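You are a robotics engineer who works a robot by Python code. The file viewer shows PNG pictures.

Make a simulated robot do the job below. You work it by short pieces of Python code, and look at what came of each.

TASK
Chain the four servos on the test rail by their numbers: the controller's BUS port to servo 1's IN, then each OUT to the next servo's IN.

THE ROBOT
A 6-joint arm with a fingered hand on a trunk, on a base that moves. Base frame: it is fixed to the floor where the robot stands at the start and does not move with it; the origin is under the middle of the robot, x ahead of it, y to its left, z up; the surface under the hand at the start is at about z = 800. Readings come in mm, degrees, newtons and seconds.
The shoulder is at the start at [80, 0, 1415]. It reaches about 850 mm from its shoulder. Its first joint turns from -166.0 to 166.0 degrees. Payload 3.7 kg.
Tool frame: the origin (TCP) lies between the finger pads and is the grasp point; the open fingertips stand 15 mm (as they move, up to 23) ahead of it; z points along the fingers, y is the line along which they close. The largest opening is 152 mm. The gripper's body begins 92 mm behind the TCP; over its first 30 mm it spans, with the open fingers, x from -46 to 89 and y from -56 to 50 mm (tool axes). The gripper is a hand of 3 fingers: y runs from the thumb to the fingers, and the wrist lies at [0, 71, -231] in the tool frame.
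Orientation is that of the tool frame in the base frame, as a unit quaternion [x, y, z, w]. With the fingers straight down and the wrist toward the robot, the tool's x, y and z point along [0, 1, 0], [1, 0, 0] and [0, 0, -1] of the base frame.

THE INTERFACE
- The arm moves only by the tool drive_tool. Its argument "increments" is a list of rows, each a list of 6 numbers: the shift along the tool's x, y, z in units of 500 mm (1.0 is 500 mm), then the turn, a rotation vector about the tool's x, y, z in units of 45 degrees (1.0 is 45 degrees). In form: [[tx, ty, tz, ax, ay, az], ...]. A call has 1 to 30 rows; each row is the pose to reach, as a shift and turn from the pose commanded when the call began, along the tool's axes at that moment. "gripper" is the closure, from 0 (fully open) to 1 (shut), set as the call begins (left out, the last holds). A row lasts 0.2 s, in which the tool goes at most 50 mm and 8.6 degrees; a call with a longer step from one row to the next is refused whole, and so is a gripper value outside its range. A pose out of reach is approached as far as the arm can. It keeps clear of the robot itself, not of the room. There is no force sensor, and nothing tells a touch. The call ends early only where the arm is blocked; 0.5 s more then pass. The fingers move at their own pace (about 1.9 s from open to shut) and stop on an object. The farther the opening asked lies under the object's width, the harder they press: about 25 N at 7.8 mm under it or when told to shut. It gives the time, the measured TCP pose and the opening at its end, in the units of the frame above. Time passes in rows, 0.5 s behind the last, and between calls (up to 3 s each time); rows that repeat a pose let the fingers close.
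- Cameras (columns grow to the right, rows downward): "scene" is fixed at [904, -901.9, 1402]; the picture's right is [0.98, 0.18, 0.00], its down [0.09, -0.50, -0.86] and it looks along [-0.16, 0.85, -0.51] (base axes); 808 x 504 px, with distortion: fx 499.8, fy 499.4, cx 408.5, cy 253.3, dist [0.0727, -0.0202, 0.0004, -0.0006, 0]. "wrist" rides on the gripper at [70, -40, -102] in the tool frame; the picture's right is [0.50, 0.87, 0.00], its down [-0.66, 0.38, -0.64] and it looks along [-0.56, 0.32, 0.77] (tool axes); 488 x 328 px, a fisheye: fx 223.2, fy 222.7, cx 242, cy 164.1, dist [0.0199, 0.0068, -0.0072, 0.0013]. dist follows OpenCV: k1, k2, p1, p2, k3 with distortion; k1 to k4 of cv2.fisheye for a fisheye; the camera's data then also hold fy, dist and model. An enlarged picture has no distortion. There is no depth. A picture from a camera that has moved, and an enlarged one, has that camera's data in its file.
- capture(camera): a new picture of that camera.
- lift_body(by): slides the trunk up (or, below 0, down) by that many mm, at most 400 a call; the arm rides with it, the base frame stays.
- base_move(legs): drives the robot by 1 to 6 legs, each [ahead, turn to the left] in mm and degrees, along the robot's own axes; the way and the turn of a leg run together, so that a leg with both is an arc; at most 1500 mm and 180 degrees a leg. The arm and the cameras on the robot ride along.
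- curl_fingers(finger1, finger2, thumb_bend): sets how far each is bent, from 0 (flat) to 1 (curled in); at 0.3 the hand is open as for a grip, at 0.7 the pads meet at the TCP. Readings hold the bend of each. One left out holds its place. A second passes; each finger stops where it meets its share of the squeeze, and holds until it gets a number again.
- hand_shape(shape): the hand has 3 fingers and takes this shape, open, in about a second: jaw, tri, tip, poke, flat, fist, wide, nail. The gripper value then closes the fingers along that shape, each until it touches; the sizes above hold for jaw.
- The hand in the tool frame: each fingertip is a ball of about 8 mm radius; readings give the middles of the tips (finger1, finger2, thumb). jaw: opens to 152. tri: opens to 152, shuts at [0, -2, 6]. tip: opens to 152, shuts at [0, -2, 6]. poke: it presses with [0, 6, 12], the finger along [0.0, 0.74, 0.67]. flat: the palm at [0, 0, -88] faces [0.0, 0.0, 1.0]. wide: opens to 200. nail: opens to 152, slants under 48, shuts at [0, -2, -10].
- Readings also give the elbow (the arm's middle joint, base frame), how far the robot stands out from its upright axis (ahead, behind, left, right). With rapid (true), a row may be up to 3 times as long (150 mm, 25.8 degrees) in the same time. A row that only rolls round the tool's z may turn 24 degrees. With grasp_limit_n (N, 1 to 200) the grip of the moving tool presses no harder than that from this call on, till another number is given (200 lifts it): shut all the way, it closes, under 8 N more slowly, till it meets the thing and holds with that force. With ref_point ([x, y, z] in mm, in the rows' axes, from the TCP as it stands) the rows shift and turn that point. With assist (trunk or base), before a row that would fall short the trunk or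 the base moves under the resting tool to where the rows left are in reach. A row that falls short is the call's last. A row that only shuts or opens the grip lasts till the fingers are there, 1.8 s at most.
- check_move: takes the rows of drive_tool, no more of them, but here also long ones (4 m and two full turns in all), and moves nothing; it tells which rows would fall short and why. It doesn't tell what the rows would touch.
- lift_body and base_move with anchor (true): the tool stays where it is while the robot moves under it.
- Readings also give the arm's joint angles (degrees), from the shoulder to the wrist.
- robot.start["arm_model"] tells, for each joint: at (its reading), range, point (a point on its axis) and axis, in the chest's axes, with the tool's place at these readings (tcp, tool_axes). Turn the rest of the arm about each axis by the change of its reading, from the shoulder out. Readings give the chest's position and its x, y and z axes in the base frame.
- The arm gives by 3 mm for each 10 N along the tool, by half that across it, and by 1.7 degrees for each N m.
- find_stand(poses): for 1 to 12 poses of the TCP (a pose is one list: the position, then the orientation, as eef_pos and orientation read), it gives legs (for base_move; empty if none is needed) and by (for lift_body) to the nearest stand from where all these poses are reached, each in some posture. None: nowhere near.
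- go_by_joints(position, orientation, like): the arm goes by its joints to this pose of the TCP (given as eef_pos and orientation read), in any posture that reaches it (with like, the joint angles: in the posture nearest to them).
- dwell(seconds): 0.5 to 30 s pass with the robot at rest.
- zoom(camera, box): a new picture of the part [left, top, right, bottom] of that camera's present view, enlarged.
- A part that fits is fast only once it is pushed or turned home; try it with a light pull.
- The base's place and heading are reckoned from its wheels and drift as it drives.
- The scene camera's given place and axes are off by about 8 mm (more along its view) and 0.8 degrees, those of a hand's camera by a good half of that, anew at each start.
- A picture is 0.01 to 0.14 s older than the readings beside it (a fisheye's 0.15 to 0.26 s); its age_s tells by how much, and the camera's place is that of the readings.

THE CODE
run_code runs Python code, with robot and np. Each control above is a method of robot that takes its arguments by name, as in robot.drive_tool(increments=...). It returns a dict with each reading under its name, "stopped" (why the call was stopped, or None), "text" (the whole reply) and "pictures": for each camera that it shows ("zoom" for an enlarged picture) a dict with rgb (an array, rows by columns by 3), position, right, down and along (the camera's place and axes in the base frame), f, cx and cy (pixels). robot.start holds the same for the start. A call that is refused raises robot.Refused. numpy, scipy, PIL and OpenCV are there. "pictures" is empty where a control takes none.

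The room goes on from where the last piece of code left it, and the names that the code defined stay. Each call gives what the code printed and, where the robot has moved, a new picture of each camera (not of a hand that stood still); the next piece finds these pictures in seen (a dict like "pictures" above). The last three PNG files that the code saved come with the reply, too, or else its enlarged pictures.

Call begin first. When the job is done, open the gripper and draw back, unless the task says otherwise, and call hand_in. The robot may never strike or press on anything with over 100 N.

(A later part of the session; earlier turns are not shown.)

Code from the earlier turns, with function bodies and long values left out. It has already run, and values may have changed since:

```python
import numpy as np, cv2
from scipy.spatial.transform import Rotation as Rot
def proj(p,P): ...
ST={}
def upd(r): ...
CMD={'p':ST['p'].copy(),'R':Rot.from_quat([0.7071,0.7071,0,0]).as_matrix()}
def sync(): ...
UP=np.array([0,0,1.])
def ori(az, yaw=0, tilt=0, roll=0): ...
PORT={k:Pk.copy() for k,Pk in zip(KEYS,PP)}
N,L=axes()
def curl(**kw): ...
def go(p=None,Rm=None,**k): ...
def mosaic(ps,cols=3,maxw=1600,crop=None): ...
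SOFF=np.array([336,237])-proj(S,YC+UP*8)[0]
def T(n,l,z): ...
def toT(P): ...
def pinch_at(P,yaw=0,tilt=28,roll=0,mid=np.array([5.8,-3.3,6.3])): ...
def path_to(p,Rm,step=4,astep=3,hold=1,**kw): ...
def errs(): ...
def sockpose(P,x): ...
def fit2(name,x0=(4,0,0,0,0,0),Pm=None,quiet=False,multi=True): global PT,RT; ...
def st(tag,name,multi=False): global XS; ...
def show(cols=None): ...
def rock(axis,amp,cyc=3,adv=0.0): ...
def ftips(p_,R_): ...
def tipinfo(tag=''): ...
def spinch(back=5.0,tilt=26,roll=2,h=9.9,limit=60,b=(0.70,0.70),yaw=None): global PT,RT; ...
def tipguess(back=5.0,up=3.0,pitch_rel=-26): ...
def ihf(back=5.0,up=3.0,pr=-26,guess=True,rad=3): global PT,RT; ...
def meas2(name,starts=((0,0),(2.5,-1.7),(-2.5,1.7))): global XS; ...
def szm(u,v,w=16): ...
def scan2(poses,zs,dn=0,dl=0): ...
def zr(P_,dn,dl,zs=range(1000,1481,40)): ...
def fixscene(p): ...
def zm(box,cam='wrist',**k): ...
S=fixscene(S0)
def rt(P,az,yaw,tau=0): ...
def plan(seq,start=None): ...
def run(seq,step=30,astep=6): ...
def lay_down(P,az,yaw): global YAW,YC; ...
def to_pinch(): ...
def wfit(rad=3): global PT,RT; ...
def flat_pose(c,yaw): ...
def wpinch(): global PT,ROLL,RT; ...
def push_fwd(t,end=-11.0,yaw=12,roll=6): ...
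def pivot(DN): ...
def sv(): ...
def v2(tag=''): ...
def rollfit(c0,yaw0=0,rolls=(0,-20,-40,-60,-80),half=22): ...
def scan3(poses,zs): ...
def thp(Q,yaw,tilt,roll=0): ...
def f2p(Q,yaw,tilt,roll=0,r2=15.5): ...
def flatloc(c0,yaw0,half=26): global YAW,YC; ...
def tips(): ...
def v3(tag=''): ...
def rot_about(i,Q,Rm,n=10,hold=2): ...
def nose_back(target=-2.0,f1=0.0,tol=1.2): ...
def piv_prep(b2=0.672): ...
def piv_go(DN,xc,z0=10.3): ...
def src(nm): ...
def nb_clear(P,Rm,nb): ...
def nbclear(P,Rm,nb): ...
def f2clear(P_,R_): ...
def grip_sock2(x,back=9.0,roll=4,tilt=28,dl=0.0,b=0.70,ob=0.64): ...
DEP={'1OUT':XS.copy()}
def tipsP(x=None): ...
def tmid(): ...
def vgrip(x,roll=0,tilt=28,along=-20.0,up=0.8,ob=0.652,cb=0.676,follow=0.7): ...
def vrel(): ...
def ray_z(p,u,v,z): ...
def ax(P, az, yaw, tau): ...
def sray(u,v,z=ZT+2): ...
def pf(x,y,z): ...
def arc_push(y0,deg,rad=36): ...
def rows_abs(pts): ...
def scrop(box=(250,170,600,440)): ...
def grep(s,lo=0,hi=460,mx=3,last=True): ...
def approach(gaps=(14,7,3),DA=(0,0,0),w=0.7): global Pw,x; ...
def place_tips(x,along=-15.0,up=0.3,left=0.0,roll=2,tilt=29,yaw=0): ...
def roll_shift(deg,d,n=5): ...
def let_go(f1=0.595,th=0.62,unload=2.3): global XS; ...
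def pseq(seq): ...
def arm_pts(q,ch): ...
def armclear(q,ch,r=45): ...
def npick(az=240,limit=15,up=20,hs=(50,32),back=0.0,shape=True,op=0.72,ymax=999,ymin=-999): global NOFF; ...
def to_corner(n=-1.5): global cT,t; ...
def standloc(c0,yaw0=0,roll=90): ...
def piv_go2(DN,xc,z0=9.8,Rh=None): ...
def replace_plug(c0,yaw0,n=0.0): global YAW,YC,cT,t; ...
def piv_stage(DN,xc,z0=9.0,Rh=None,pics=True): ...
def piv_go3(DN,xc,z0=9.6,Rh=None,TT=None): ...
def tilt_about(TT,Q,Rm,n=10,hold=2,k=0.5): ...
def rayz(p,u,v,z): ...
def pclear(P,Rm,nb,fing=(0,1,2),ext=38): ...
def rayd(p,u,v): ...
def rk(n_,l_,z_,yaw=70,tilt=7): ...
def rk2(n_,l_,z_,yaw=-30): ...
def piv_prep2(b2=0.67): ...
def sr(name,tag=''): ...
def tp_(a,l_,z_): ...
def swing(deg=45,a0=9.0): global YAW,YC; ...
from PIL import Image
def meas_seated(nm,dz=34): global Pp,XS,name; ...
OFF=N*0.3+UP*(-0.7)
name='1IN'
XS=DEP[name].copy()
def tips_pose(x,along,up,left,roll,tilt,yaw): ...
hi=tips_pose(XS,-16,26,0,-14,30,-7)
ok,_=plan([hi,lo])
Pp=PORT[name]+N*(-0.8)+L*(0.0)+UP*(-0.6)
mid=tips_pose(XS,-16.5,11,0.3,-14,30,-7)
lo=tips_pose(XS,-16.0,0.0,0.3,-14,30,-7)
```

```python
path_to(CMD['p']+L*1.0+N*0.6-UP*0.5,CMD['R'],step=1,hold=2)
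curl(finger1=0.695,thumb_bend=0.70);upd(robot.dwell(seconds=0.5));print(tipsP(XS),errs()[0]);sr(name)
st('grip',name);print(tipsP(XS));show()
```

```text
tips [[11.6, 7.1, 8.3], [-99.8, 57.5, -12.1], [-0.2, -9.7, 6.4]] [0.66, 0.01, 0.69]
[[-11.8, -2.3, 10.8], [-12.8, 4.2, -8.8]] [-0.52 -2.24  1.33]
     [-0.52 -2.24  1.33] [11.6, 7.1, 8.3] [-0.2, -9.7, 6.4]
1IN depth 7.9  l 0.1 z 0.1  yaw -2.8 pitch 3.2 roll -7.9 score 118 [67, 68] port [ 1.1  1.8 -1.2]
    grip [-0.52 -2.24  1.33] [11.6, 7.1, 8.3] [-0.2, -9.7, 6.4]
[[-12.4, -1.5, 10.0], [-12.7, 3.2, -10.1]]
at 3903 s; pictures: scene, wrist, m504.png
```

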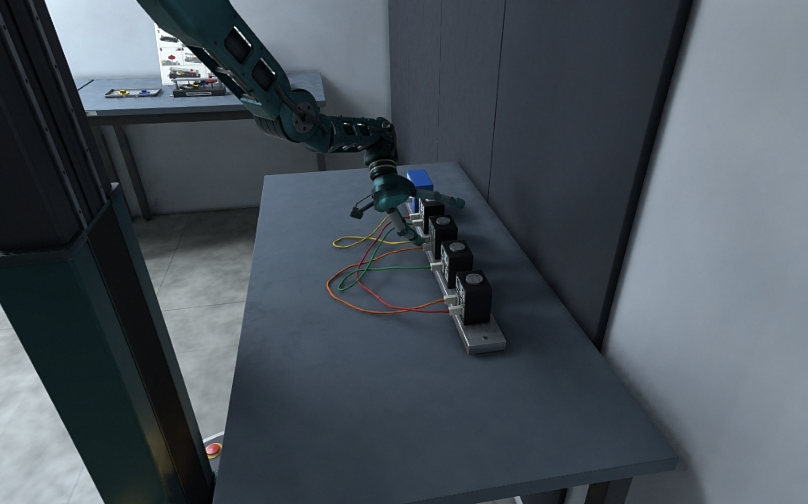

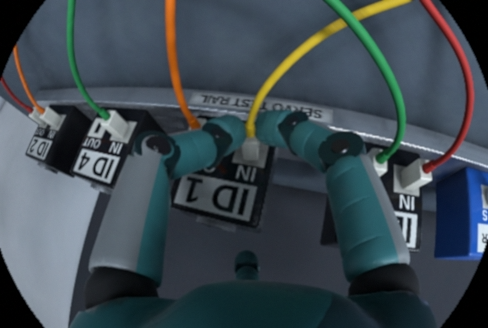

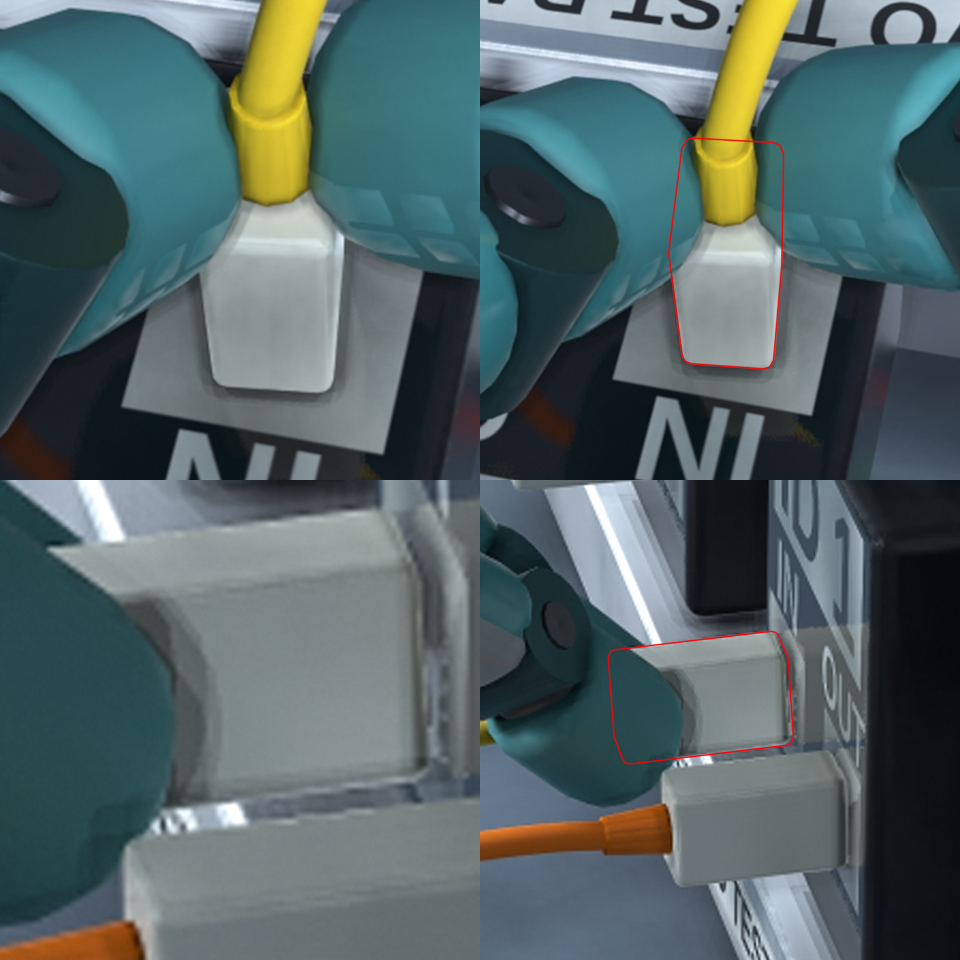

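```python
def rot_about(pt,rv):
    Rr=Rot.from_rotvec(np.radians(rv)).as_matrix();return pt+Rr@(CMD['p']-pt),Rr@CMD['R']
p1,R1=rot_about(Pp,N*5.0)
print('nb',nbclear(p1+N*2+UP*1.2,R1,'1OUT'))
path_to(p1+UP*1.2+N*2.0,R1,step=1,astep=1.5,hold=2)
rock(L,1.7,4,1.0);upd(robot.dwell(seconds=0.5))
sr(name);XS=np.array([8,0,0,0,0,-2.]);st('in',name,True);print(tipsP(XS));show()
```

```text
nb 8.59065523226689
     [-2.69 -2.21  0.11] [13.2, 6.4, 7.7] [0.0, -9.4, 5.7]
1IN depth 8.7  l 0.4 z 0.0  yaw -3.4 pitch 1.9 roll -7.3 score 108 [61, 68] port [-0.8  3.   1.2]
    in [-2.69 -2.21  0.11] [13.2, 6.4, 7.7] [0.0, -9.4, 5.7]
[[-14.2, -1.3, 10.0], [-13.0, 2.8, -10.2]]
at 3910 s; pictures: scene, wrist, m505.png
```

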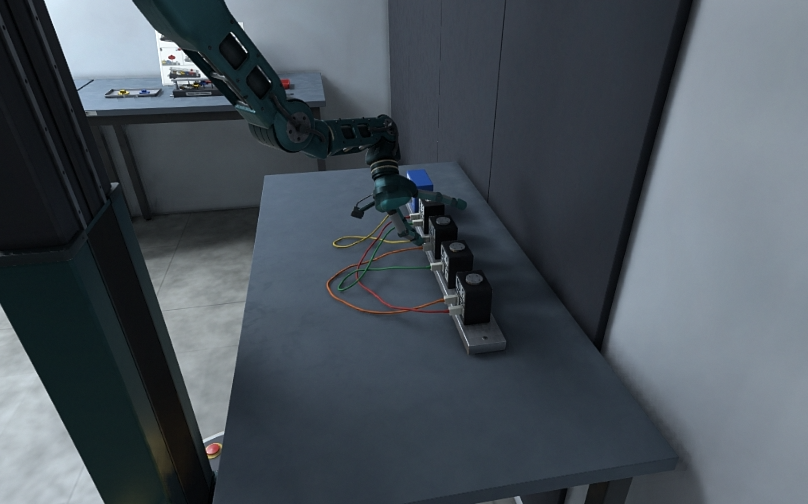

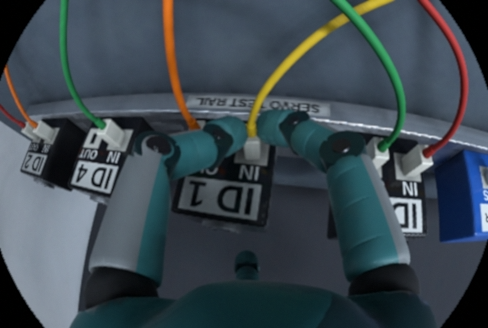

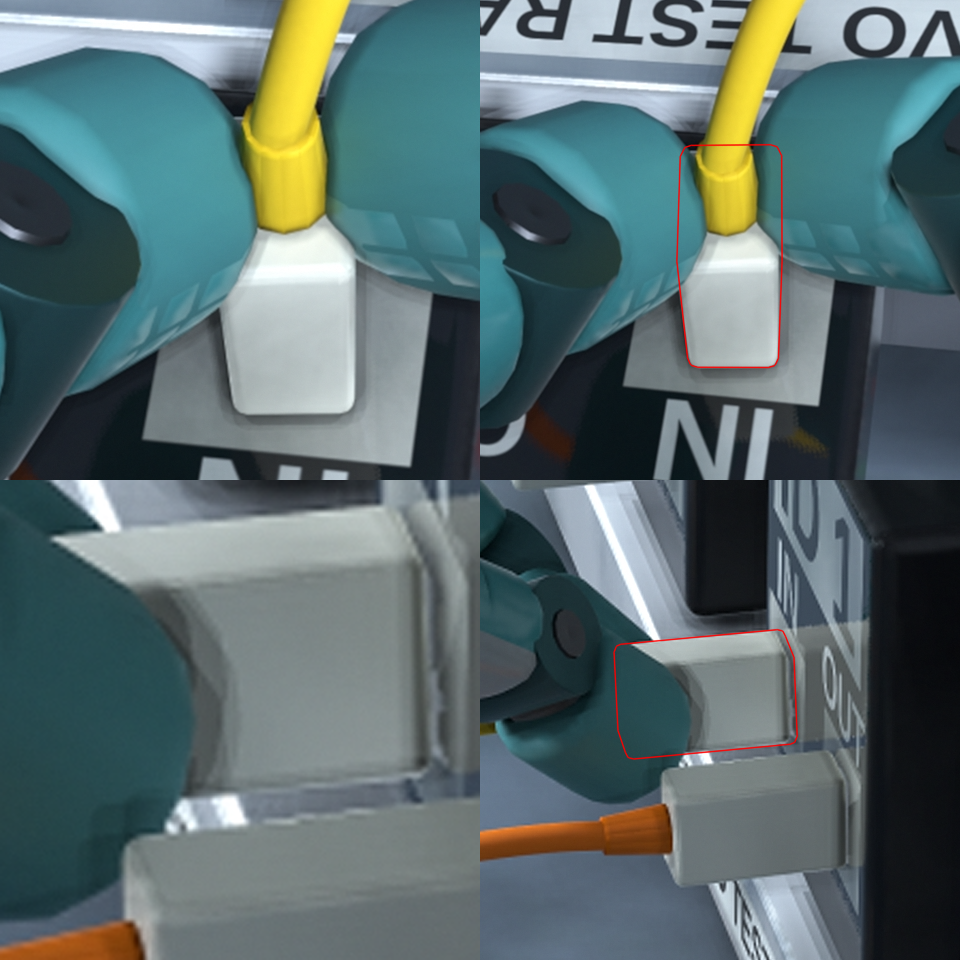

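```python
p1,R1=rot_about(Pp,N*6.0)
print('nb',nbclear(p1-L*1.2,R1,'1OUT'))
path_to(p1-L*1.2+UP*0.5,R1,step=1,astep=1.5,hold=2)
rock(L,1.6,4,0.4);upd(robot.dwell(seconds=0.5))
sr(name);XS=np.array([8,0,0,0,0,-2.]);st('in',name,True);print(tipsP(XS));show()
```

```text
nb 6.753920841138992
     [-2.73 -3.2  -0.68] [13.6, 7.7, 9.1] [0.4, -7.6, 5.2]
1IN depth 9.5  l 0.5 z 0.1  yaw -1.9 pitch -0.6 roll -6.8 score 96 [61, 71] port [-0.8  2.6  1.3]
    in [-2.73 -3.2  -0.68] [13.6, 7.7, 9.1] [0.4, -7.6, 5.2]
[[-13.2, -2.4, 10.0], [-13.3, 1.5, -10.2]]
at 3918 s; pictures: scene, wrist, m506.png
```

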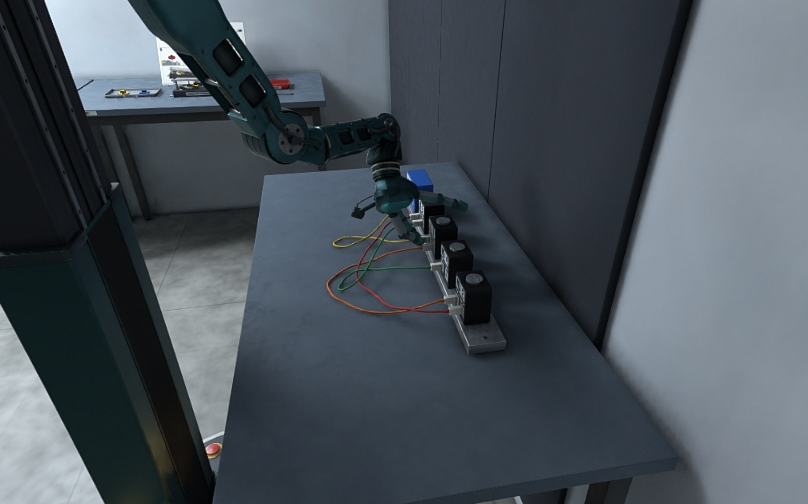

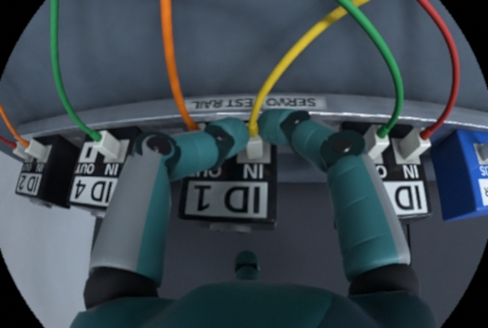

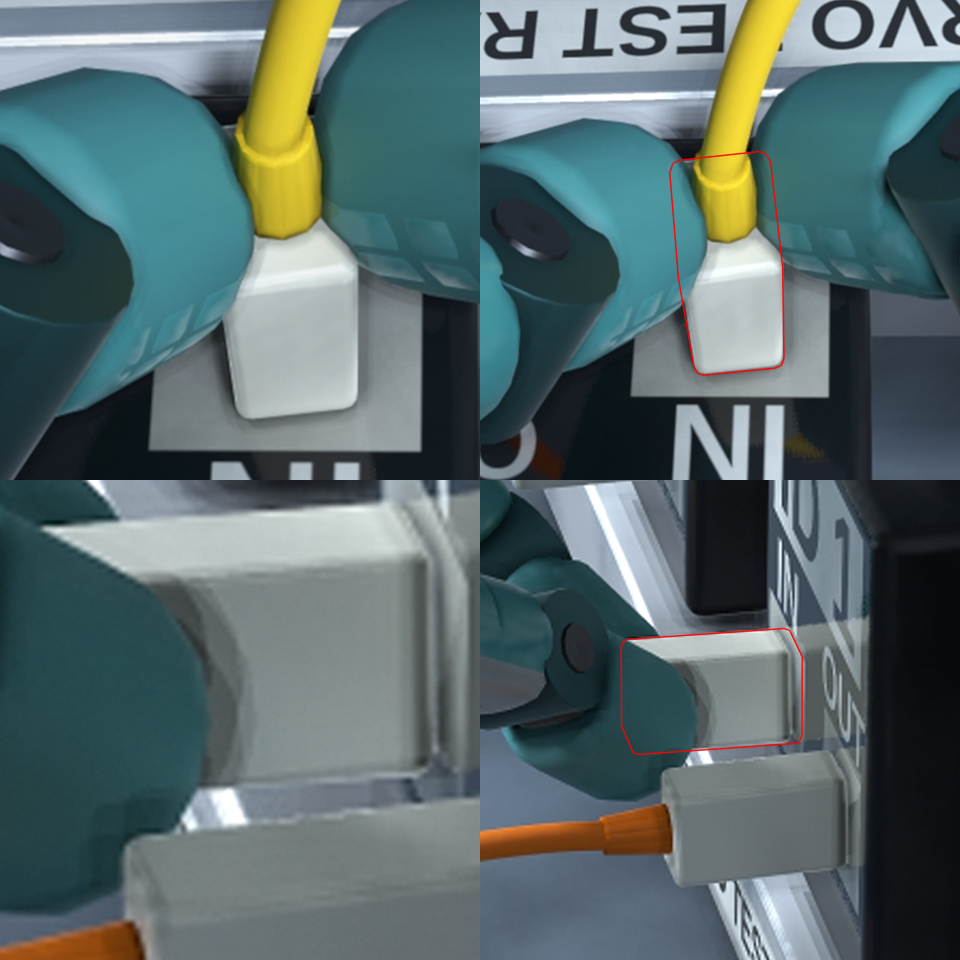

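```python
path_to(CMD['p']-N*2.8+L*0.8,CMD['R'],step=1.5,hold=1)
curl(finger1=0.62,thumb_bend=0.665);upd(robot.dwell(seconds=0.5))
sr(name);XS=np.array([8,0,0,0,0,-3.]);st('open',name,True);print(tipsP(XS),nbclear(ST['p'],ST['R'],'1OUT'));show()
```

```text
tips [[19.9, 12.1, 6.6], [-99.8, 57.5, -12.1], [-0.3, -15.5, 6.1]] [0.62, 0.01, 0.66]
     [ 2.29 -1.65  1.82] [19.8, 11.6, 7.1] [0.3, -14.7, 5.7]
1IN depth 7.9  l 0.1 z 0.3  yaw -2.1 pitch 0.4 roll -3.7 score 192 [149, 72] port [-0.8  0.8 -1.6]
    open [ 2.29 -1.65  1.82] [19.8, 11.6, 7.1] [0.3, -14.7, 5.7]
[[-12.9, 0.1, 19.3], [-12.8, 2.8, -13.4]] 5.572702662210375
at 3920 s; pictures: scene, wrist, m507.png
```

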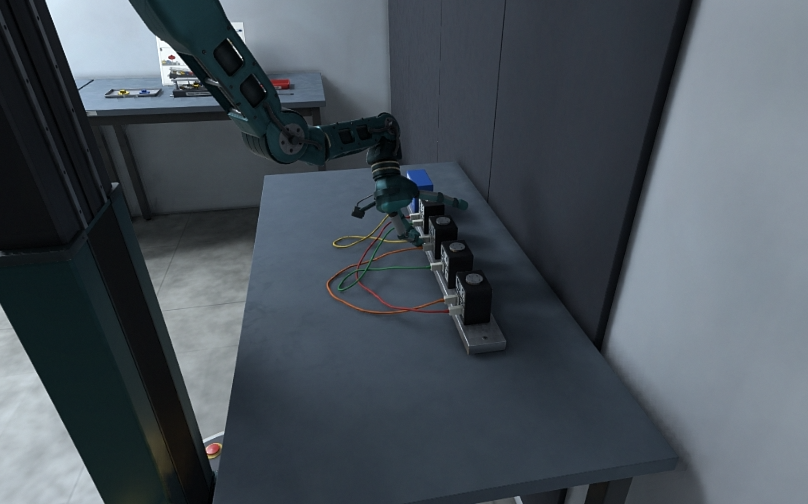

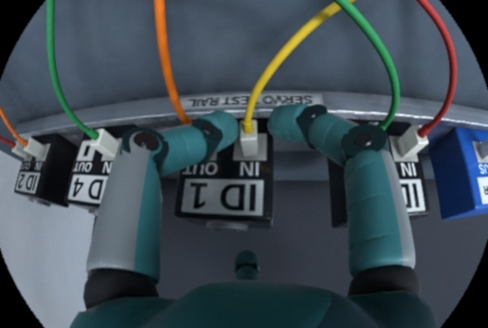

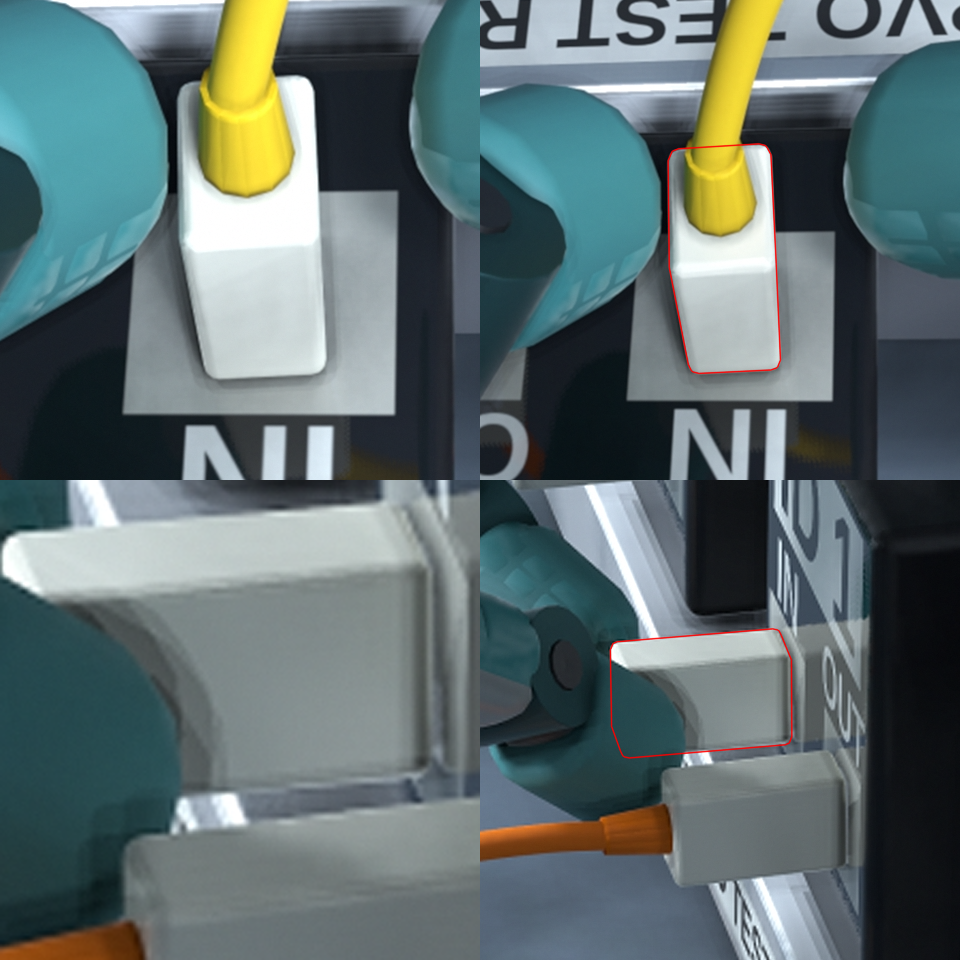

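```python
path_to(CMD['p']-L*0.5-N*1.5,CMD['R'],step=1,hold=1)
path_to(CMD['p']+UP*20-N*3,CMD['R'],step=3,hold=1)
path_to(*pinch_at(Pp-N*32+UP*34,0,28,4),step=5,astep=3,hold=2)
curl(finger1=0.62,thumb_bend=0.61);upd(robot.dwell(seconds=0.5))
for nm in ('1IN','1OUT'): meas_seated(nm)
show()
for nm in ('4IN','2IN','2OUT'): meas_seated(nm)
show()
```

```text
tips [[19.8, 11.6, 7.1], [-99.8, 57.5, -12.1], [0.5, -25.5, 6.2]] [0.62, 0.01, 0.61]
[ 696 -224  888] err 0.0 [ -35   15    0   83  -29 -110  -23] clear 25
1IN depth 7.9  l 0.1 z 0.2  yaw -1.9 pitch 0.2 roll -3.6 score 213 [149, 88] port [-0.9  0.8 -1.4]
    free [ 1.67 -1.75  2.03] [19.8, 11.6, 7.1] [0.5, -25.5, 6.2]
     [ 1.67 -1.75  2.03] [19.8, 11.6, 7.1] [0.5, -25.5, 6.2]
[ 696 -259  888] err 0.0 [ -31   11    0   88  -30 -109  -28] clear 25
1OUT depth 8.0  l 0.1 z 0.1  yaw -0.2 pitch 1.2 roll -2.8 score 201 [155, 81] port [ 0.7  0.5 -1.7]
    free [ 0.3  -0.92  1.13] [19.8, 11.6, 7.1] [0.5, -25.5, 6.2]
     [ 0.3  -0.92  1.13] [19.8, 11.6, 7.1] [0.5, -25.5, 6.2]
[ 696 -339  888] err 0.0 [ -18    5    0   96  -31 -105  -39] clear 25
4IN depth 8.0  l 0.1 z 0.3  yaw -0.7 pitch 0.1 roll -0.9 score 201 [144, 88] port [-0.3  0.5 -0.6]
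    free [ 1.3  -0.8   0.73] [19.8, 11.6, 7.1] [0.5, -25.5, 6.2]
     [ 1.3  -0.8   0.73] [19.8, 11.6, 7.1] [0.5, -25.5, 6.2]
[ 696 -454  888] err 0.0 [  2   3   0  99 -30 -95 -57] clear 25
2IN depth 8.0  l -0.0 z 0.4  yaw 0.1 pitch 0.4 roll -2.9 score 201 [152, 104] port [ 0.1  0.3 -1.8]
    free [-0.96 -1.45  2.03] [19.8, 11.6, 7.1] [0.5, -25.5, 6.2]
     [-0.96 -1.45  2.03] [19.8, 11.6, 7.1] [0.5, -25.5, 6.2]
[ 696 -488  888] err 0.0 [  8   3   0  98 -29 -92 -62] clear 25
2OUT depth 7.2  l 0.1 z 0.3  yaw -0.6 pitch -0.9 roll -1.6 score 191 [149, 82] port [ 1.1  0.5 -2.3]
    free [ 0.76 -1.98  2.33] [19.8, 11.6, 7.1] [0.5, -25.5, 6.2]
     [ 0.76 -1.98  2.33] [19.8, 11.6, 7.1] [0.5, -25.5, 6.2]
at 3935 s; pictures: scene, wrist, m508.png, m509.png
```

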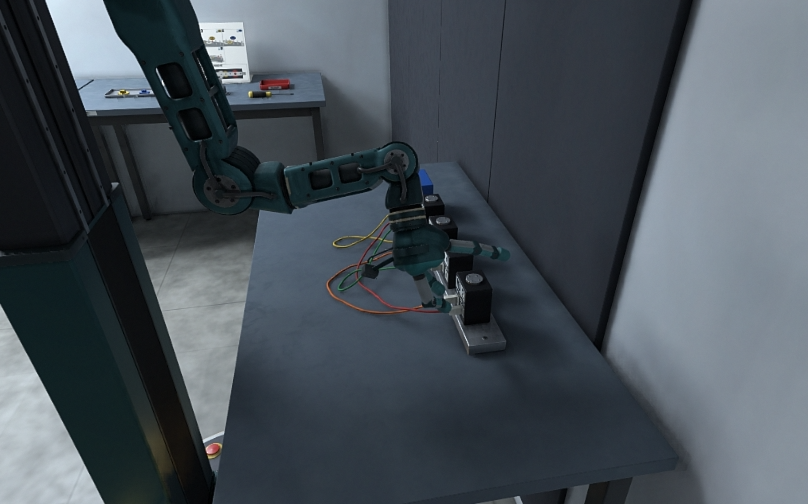

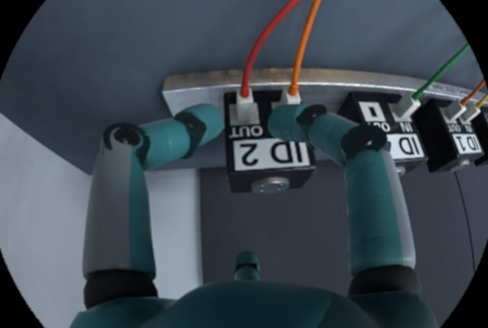

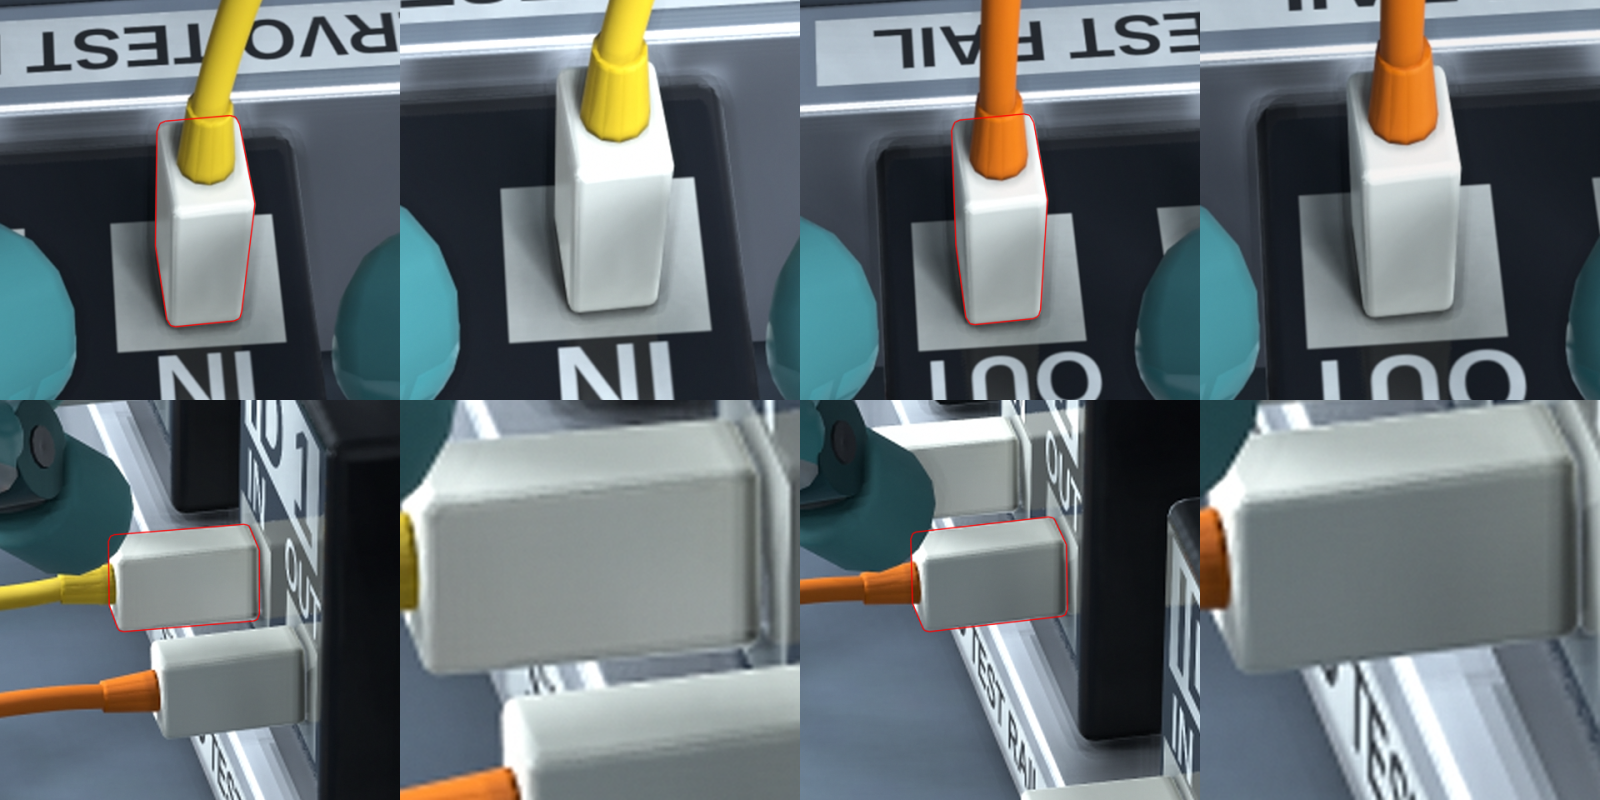

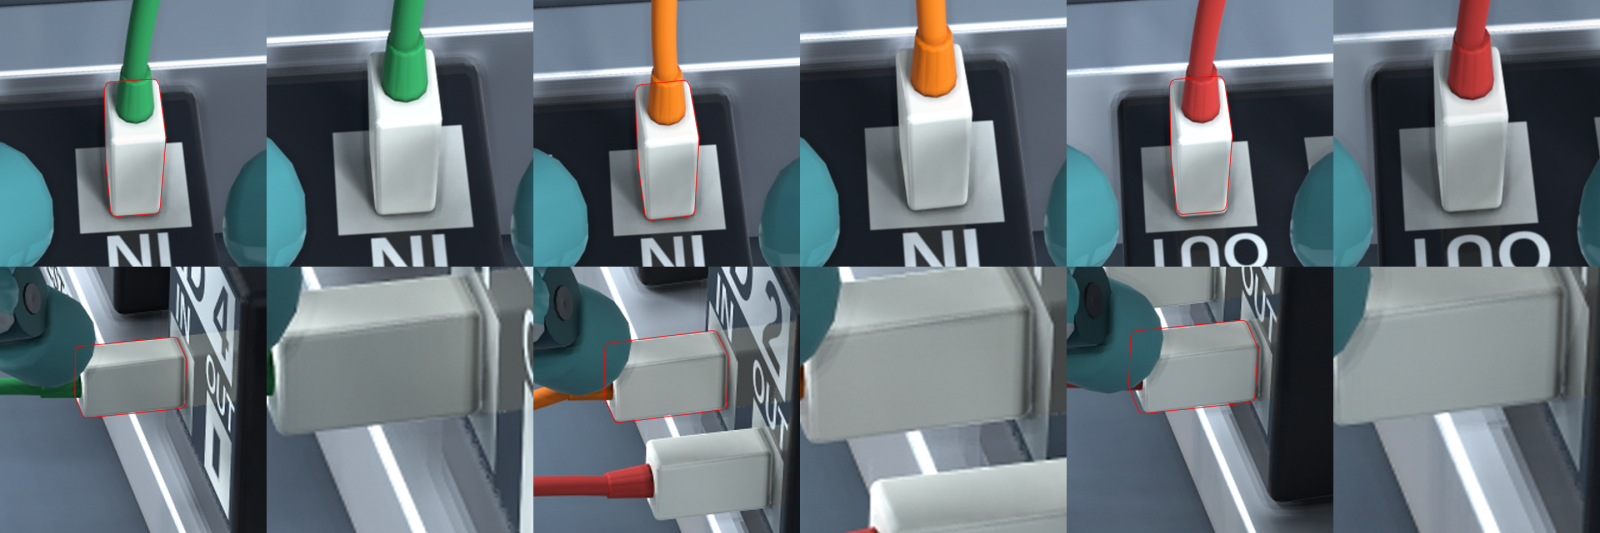

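```python
for d0 in (7.0,8.0,8.6):
    x,Pw,ims=fit2(name,np.array([d0,0,0,0,0,-2.]),Pm=Pp,multi=False)
path_to(CMD['p']+UP*25-N*10,CMD['R'],step=6,hold=2);upd(robot.dwell(seconds=0.5))
def gapview(nm,w=10):
    uv=proj(S,PORT[nm]-N*4)[0]+SOFF;u,v=int(round(uv[0])),int(round(uv[1]))
    p=zm([u-20,v-12,u+20,v+12],cam='scene')['rgb'];h,w_=p.shape[:2]
    return cv2.resize(p[h//2-110:h//2+110,w_//2-110:w_//2+110],(528,528),interpolation=cv2.INTER_CUBIC)
mosaic([gapview(n) for n in ('2OUT','2IN','4IN','1OUT','1IN','3OUT')],cols=3,maxw=1600)
```

```text
2OUT depth 7.2  l 0.1 z 0.3  yaw -0.6 pitch -1.1 roll -1.6 score 189 [147, 78] port [ 1.1  0.5 -2.3]
2OUT depth 8.1  l 0.1 z 0.3  yaw -0.8 pitch -0.3 roll -1.7 score 183 [153, 92] port [ 1.1  0.5 -2.3]
2OUT depth 8.1  l 0.1 z 0.3  yaw -0.8 pitch -0.4 roll -1.8 score 181 [153, 90] port [ 1.1  0.5 -2.3]
at 3937 s; pictures: scene, wrist, m510.png
```

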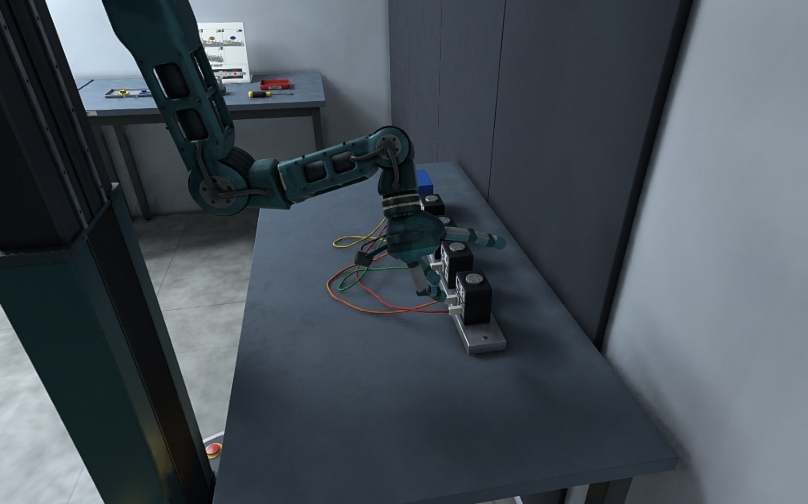

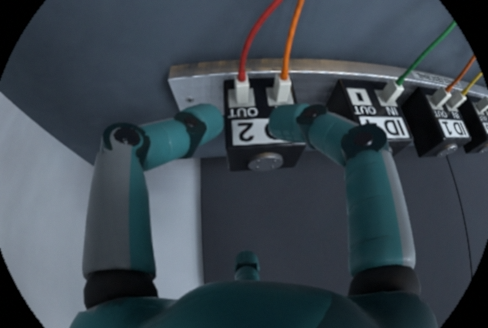

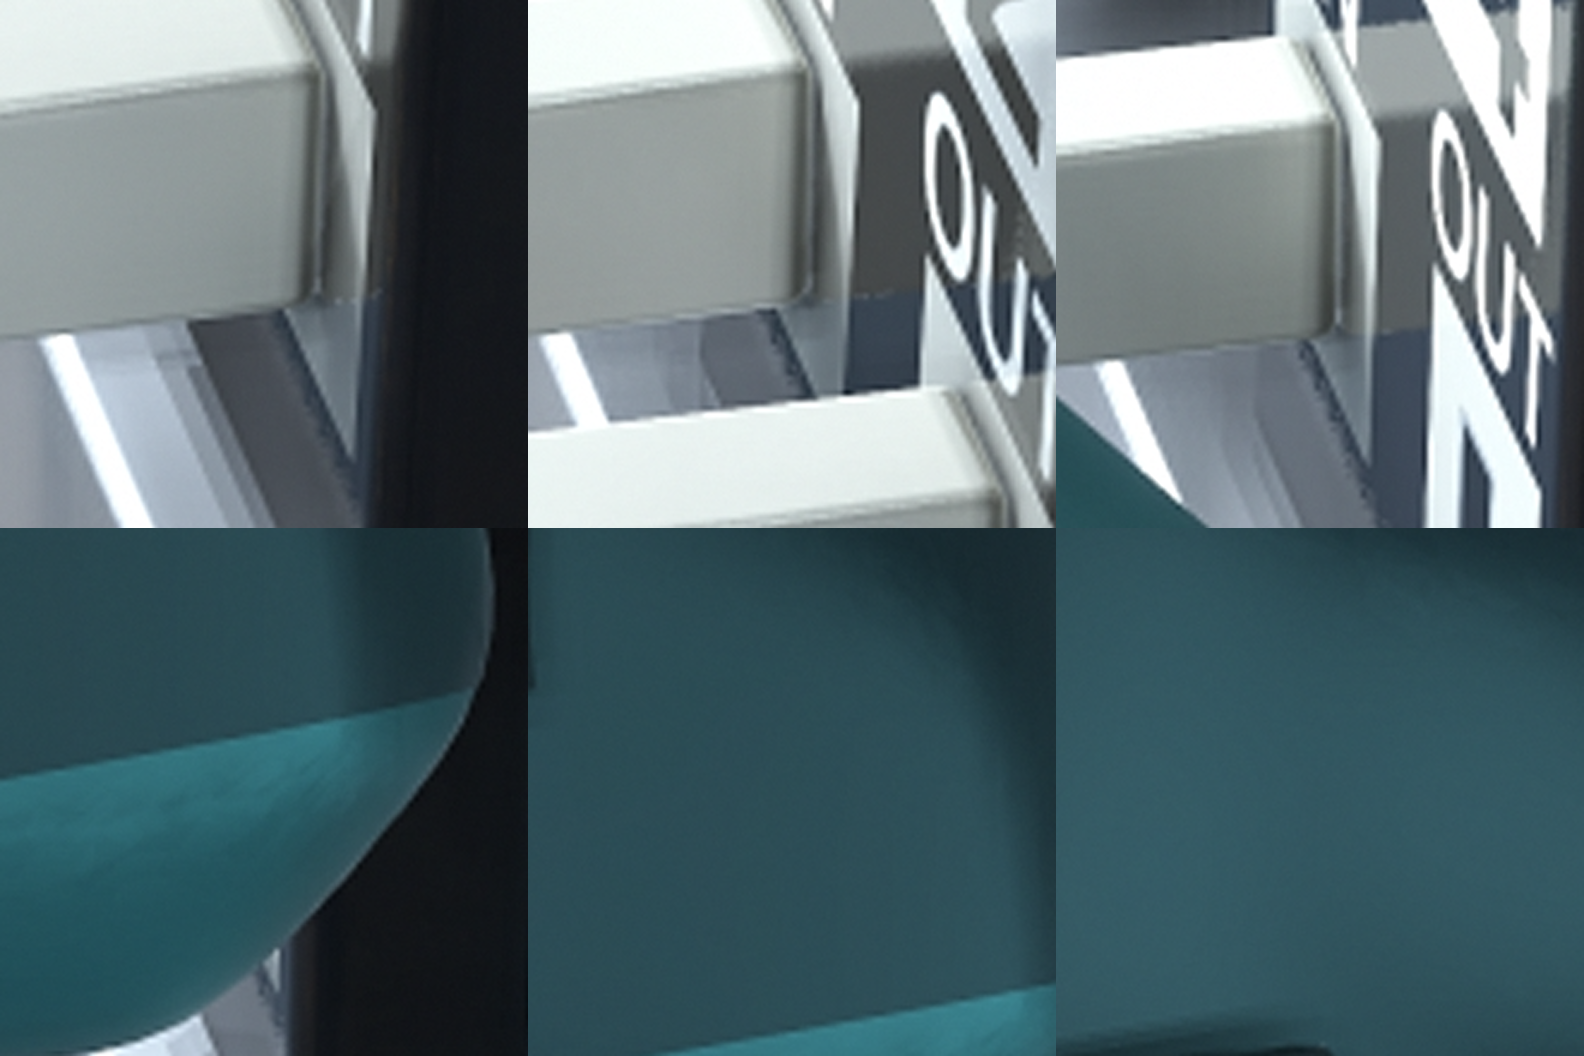

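```python
t1=(CMD['p']+UP*60-N*30,CMD['R'])
t2=(T(590,-470,1030),ori(150,0,10,0))
ok,_=plan([t1,t2])
if ok:
    go(*t1,step=15,astep=4,quiet=True);go(*t2,step=20,astep=4,quiet=True)
    upd(robot.hand_shape(shape='jaw'));upd(robot.dwell(seconds=1))
    print(ST['r']['fingertips'],toT(ST['p']))
    mosaic([cv2.resize(gapview(n),(400,400)) for n in ('BUS','3IN','3OUT','1IN','1OUT','4IN','2IN','2OUT')],cols=4,maxw=1600)
```

```text
[ 656 -488  973] err 0.0 [   9    0    0  121  -30 -108  -73] clear 57
[ 590 -470 1030] err 56.6 [   6   -5    0  134  -41 -115  -88] clear 131
at 3937 s; pictures: none, as the robot has not moved
```

```python
t1=(CMD['p']+UP*40-N*25,CMD['R'])
ok,_=plan([t1])
if ok:
    go(*t1,step=15,astep=4,quiet=True)
    r=upd(robot.lift_body(by=130));sync();print(r['text'][:300])
    t2=(CMD['p']-N*50,ori(150,0,24,0));ok,_=plan([t2])
    if ok: go(*t2,step=15,astep=4,quiet=True)
    upd(robot.hand_shape(shape='jaw'));upd(robot.dwell(seconds=1))
    print(ST['r']['fingertips'],toT(ST['p']),ST['chest'])
    mosaic([cv2.resize(gapview(n),(400,400)) for n in ('BUS','3IN','3OUT','1IN','1OUT','4IN','2IN','2OUT')],cols=4,maxw=1600)
```

```text
[ 661 -488  953] err 0.0 [   9    0    0  117  -30 -104  -70] clear 51
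time_s: 3940.0
eef_pos: [801.3, -209.1, 999.7]
orientation: [0.08, 0.967, 0.133, 0.202]
opening: 27.0
shape: fingers
bend: [0.62, 0.01, 0.61]
fingertips: [[19.8, 11.6, 7.1], [-99.8, 57.5, -12.1], [0.5, -25.5, 6.2]]
joint angles: [8.8, 0.1, 0.0, 117.0, -30.1, -105.2, -71.1]
elbow: [471.2, -247.1, 113
[ 611 -490 1000] err 0.0 [   7   -6    0  123  -35 -108  -74] clear 118
[[73.5, 42.0, 5.9], [-72.7, 41.8, 6.3], [-0.6, -85.0, 6.5]] [ 611.05 -489.07 1001.1 ] [ 361.3 -285.3 1478.3]
at 3943 s; pictures: scene, wrist, m511.png
```

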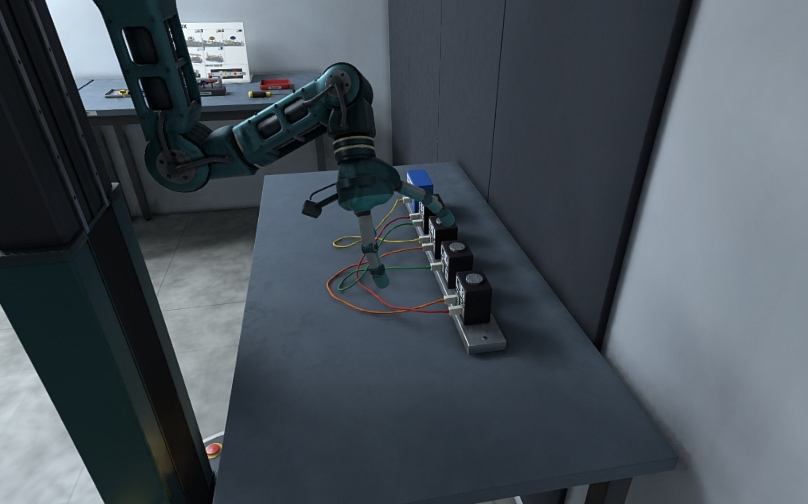

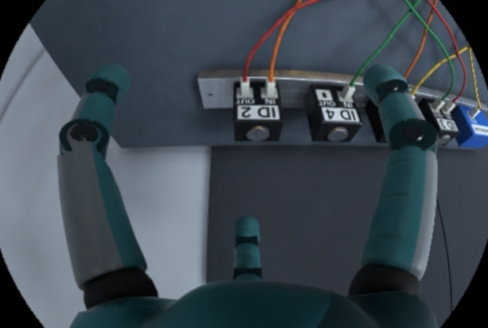

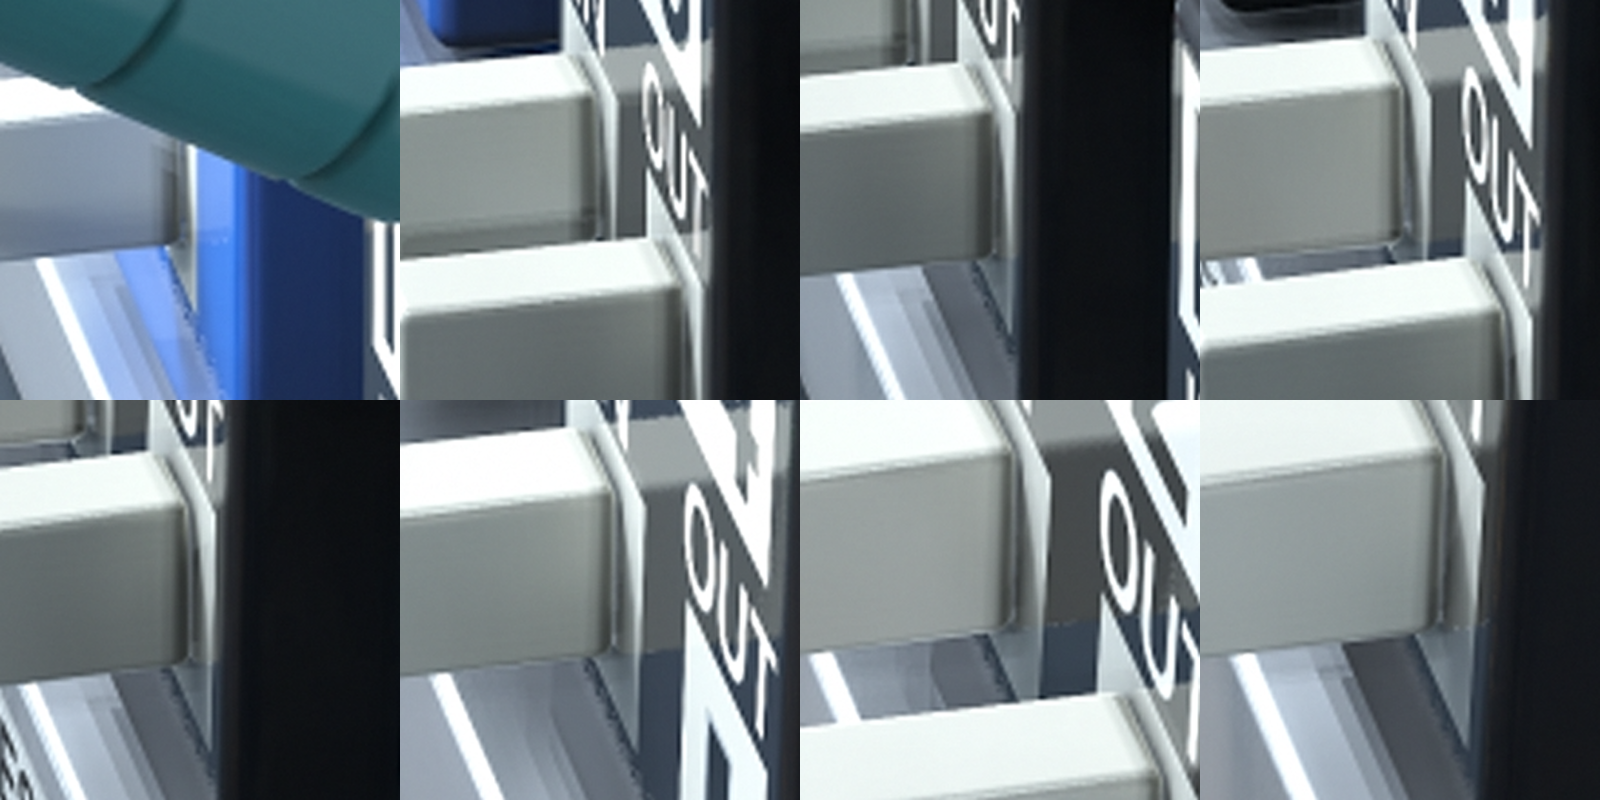

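```python
t3=(T(585,-300,1010),ori(150,0,32,0))
ok,_=plan([t3])
if not ok:
    t3=(T(600,-400,1000),ori(150,0,34,0));ok,_=plan([t3])
if ok: go(*t3,step=20,astep=4,quiet=True)
upd(robot.dwell(seconds=3))
a=scrop((310,165,520,335));b=gapview('BUS')
uv=proj(S,PORT['BUS']-N*25)[0]+SOFF;c=szm(int(uv[0]),int(uv[1]),20)['rgb']
Image.fromarray(cv2.resize(a,None,fx=1.7,fy=1.7,interpolation=cv2.INTER_CUBIC)).save('fin_a.png')
mosaic([b,cv2.resize(c,(846,528))],cols=2)
w=zm([60,0,430,200],cam='wrist')['rgb'];Image.fromarray(cv2.resize(w,None,fx=2.5,fy=2.5,interpolation=cv2.INTER_CUBIC)).save('fin_w.png')
```

```text
[ 585 -300 1010] err 29.8 [ -37  -12    0  125  -36 -115  -30] clear 127
[ 600 -400 1000] err 0.0 [ -17  -14    0  127  -38 -109  -47] clear 129
at 3948 s; pictures: scene, wrist, fin_a.png, m512.png, fin_w.png
```

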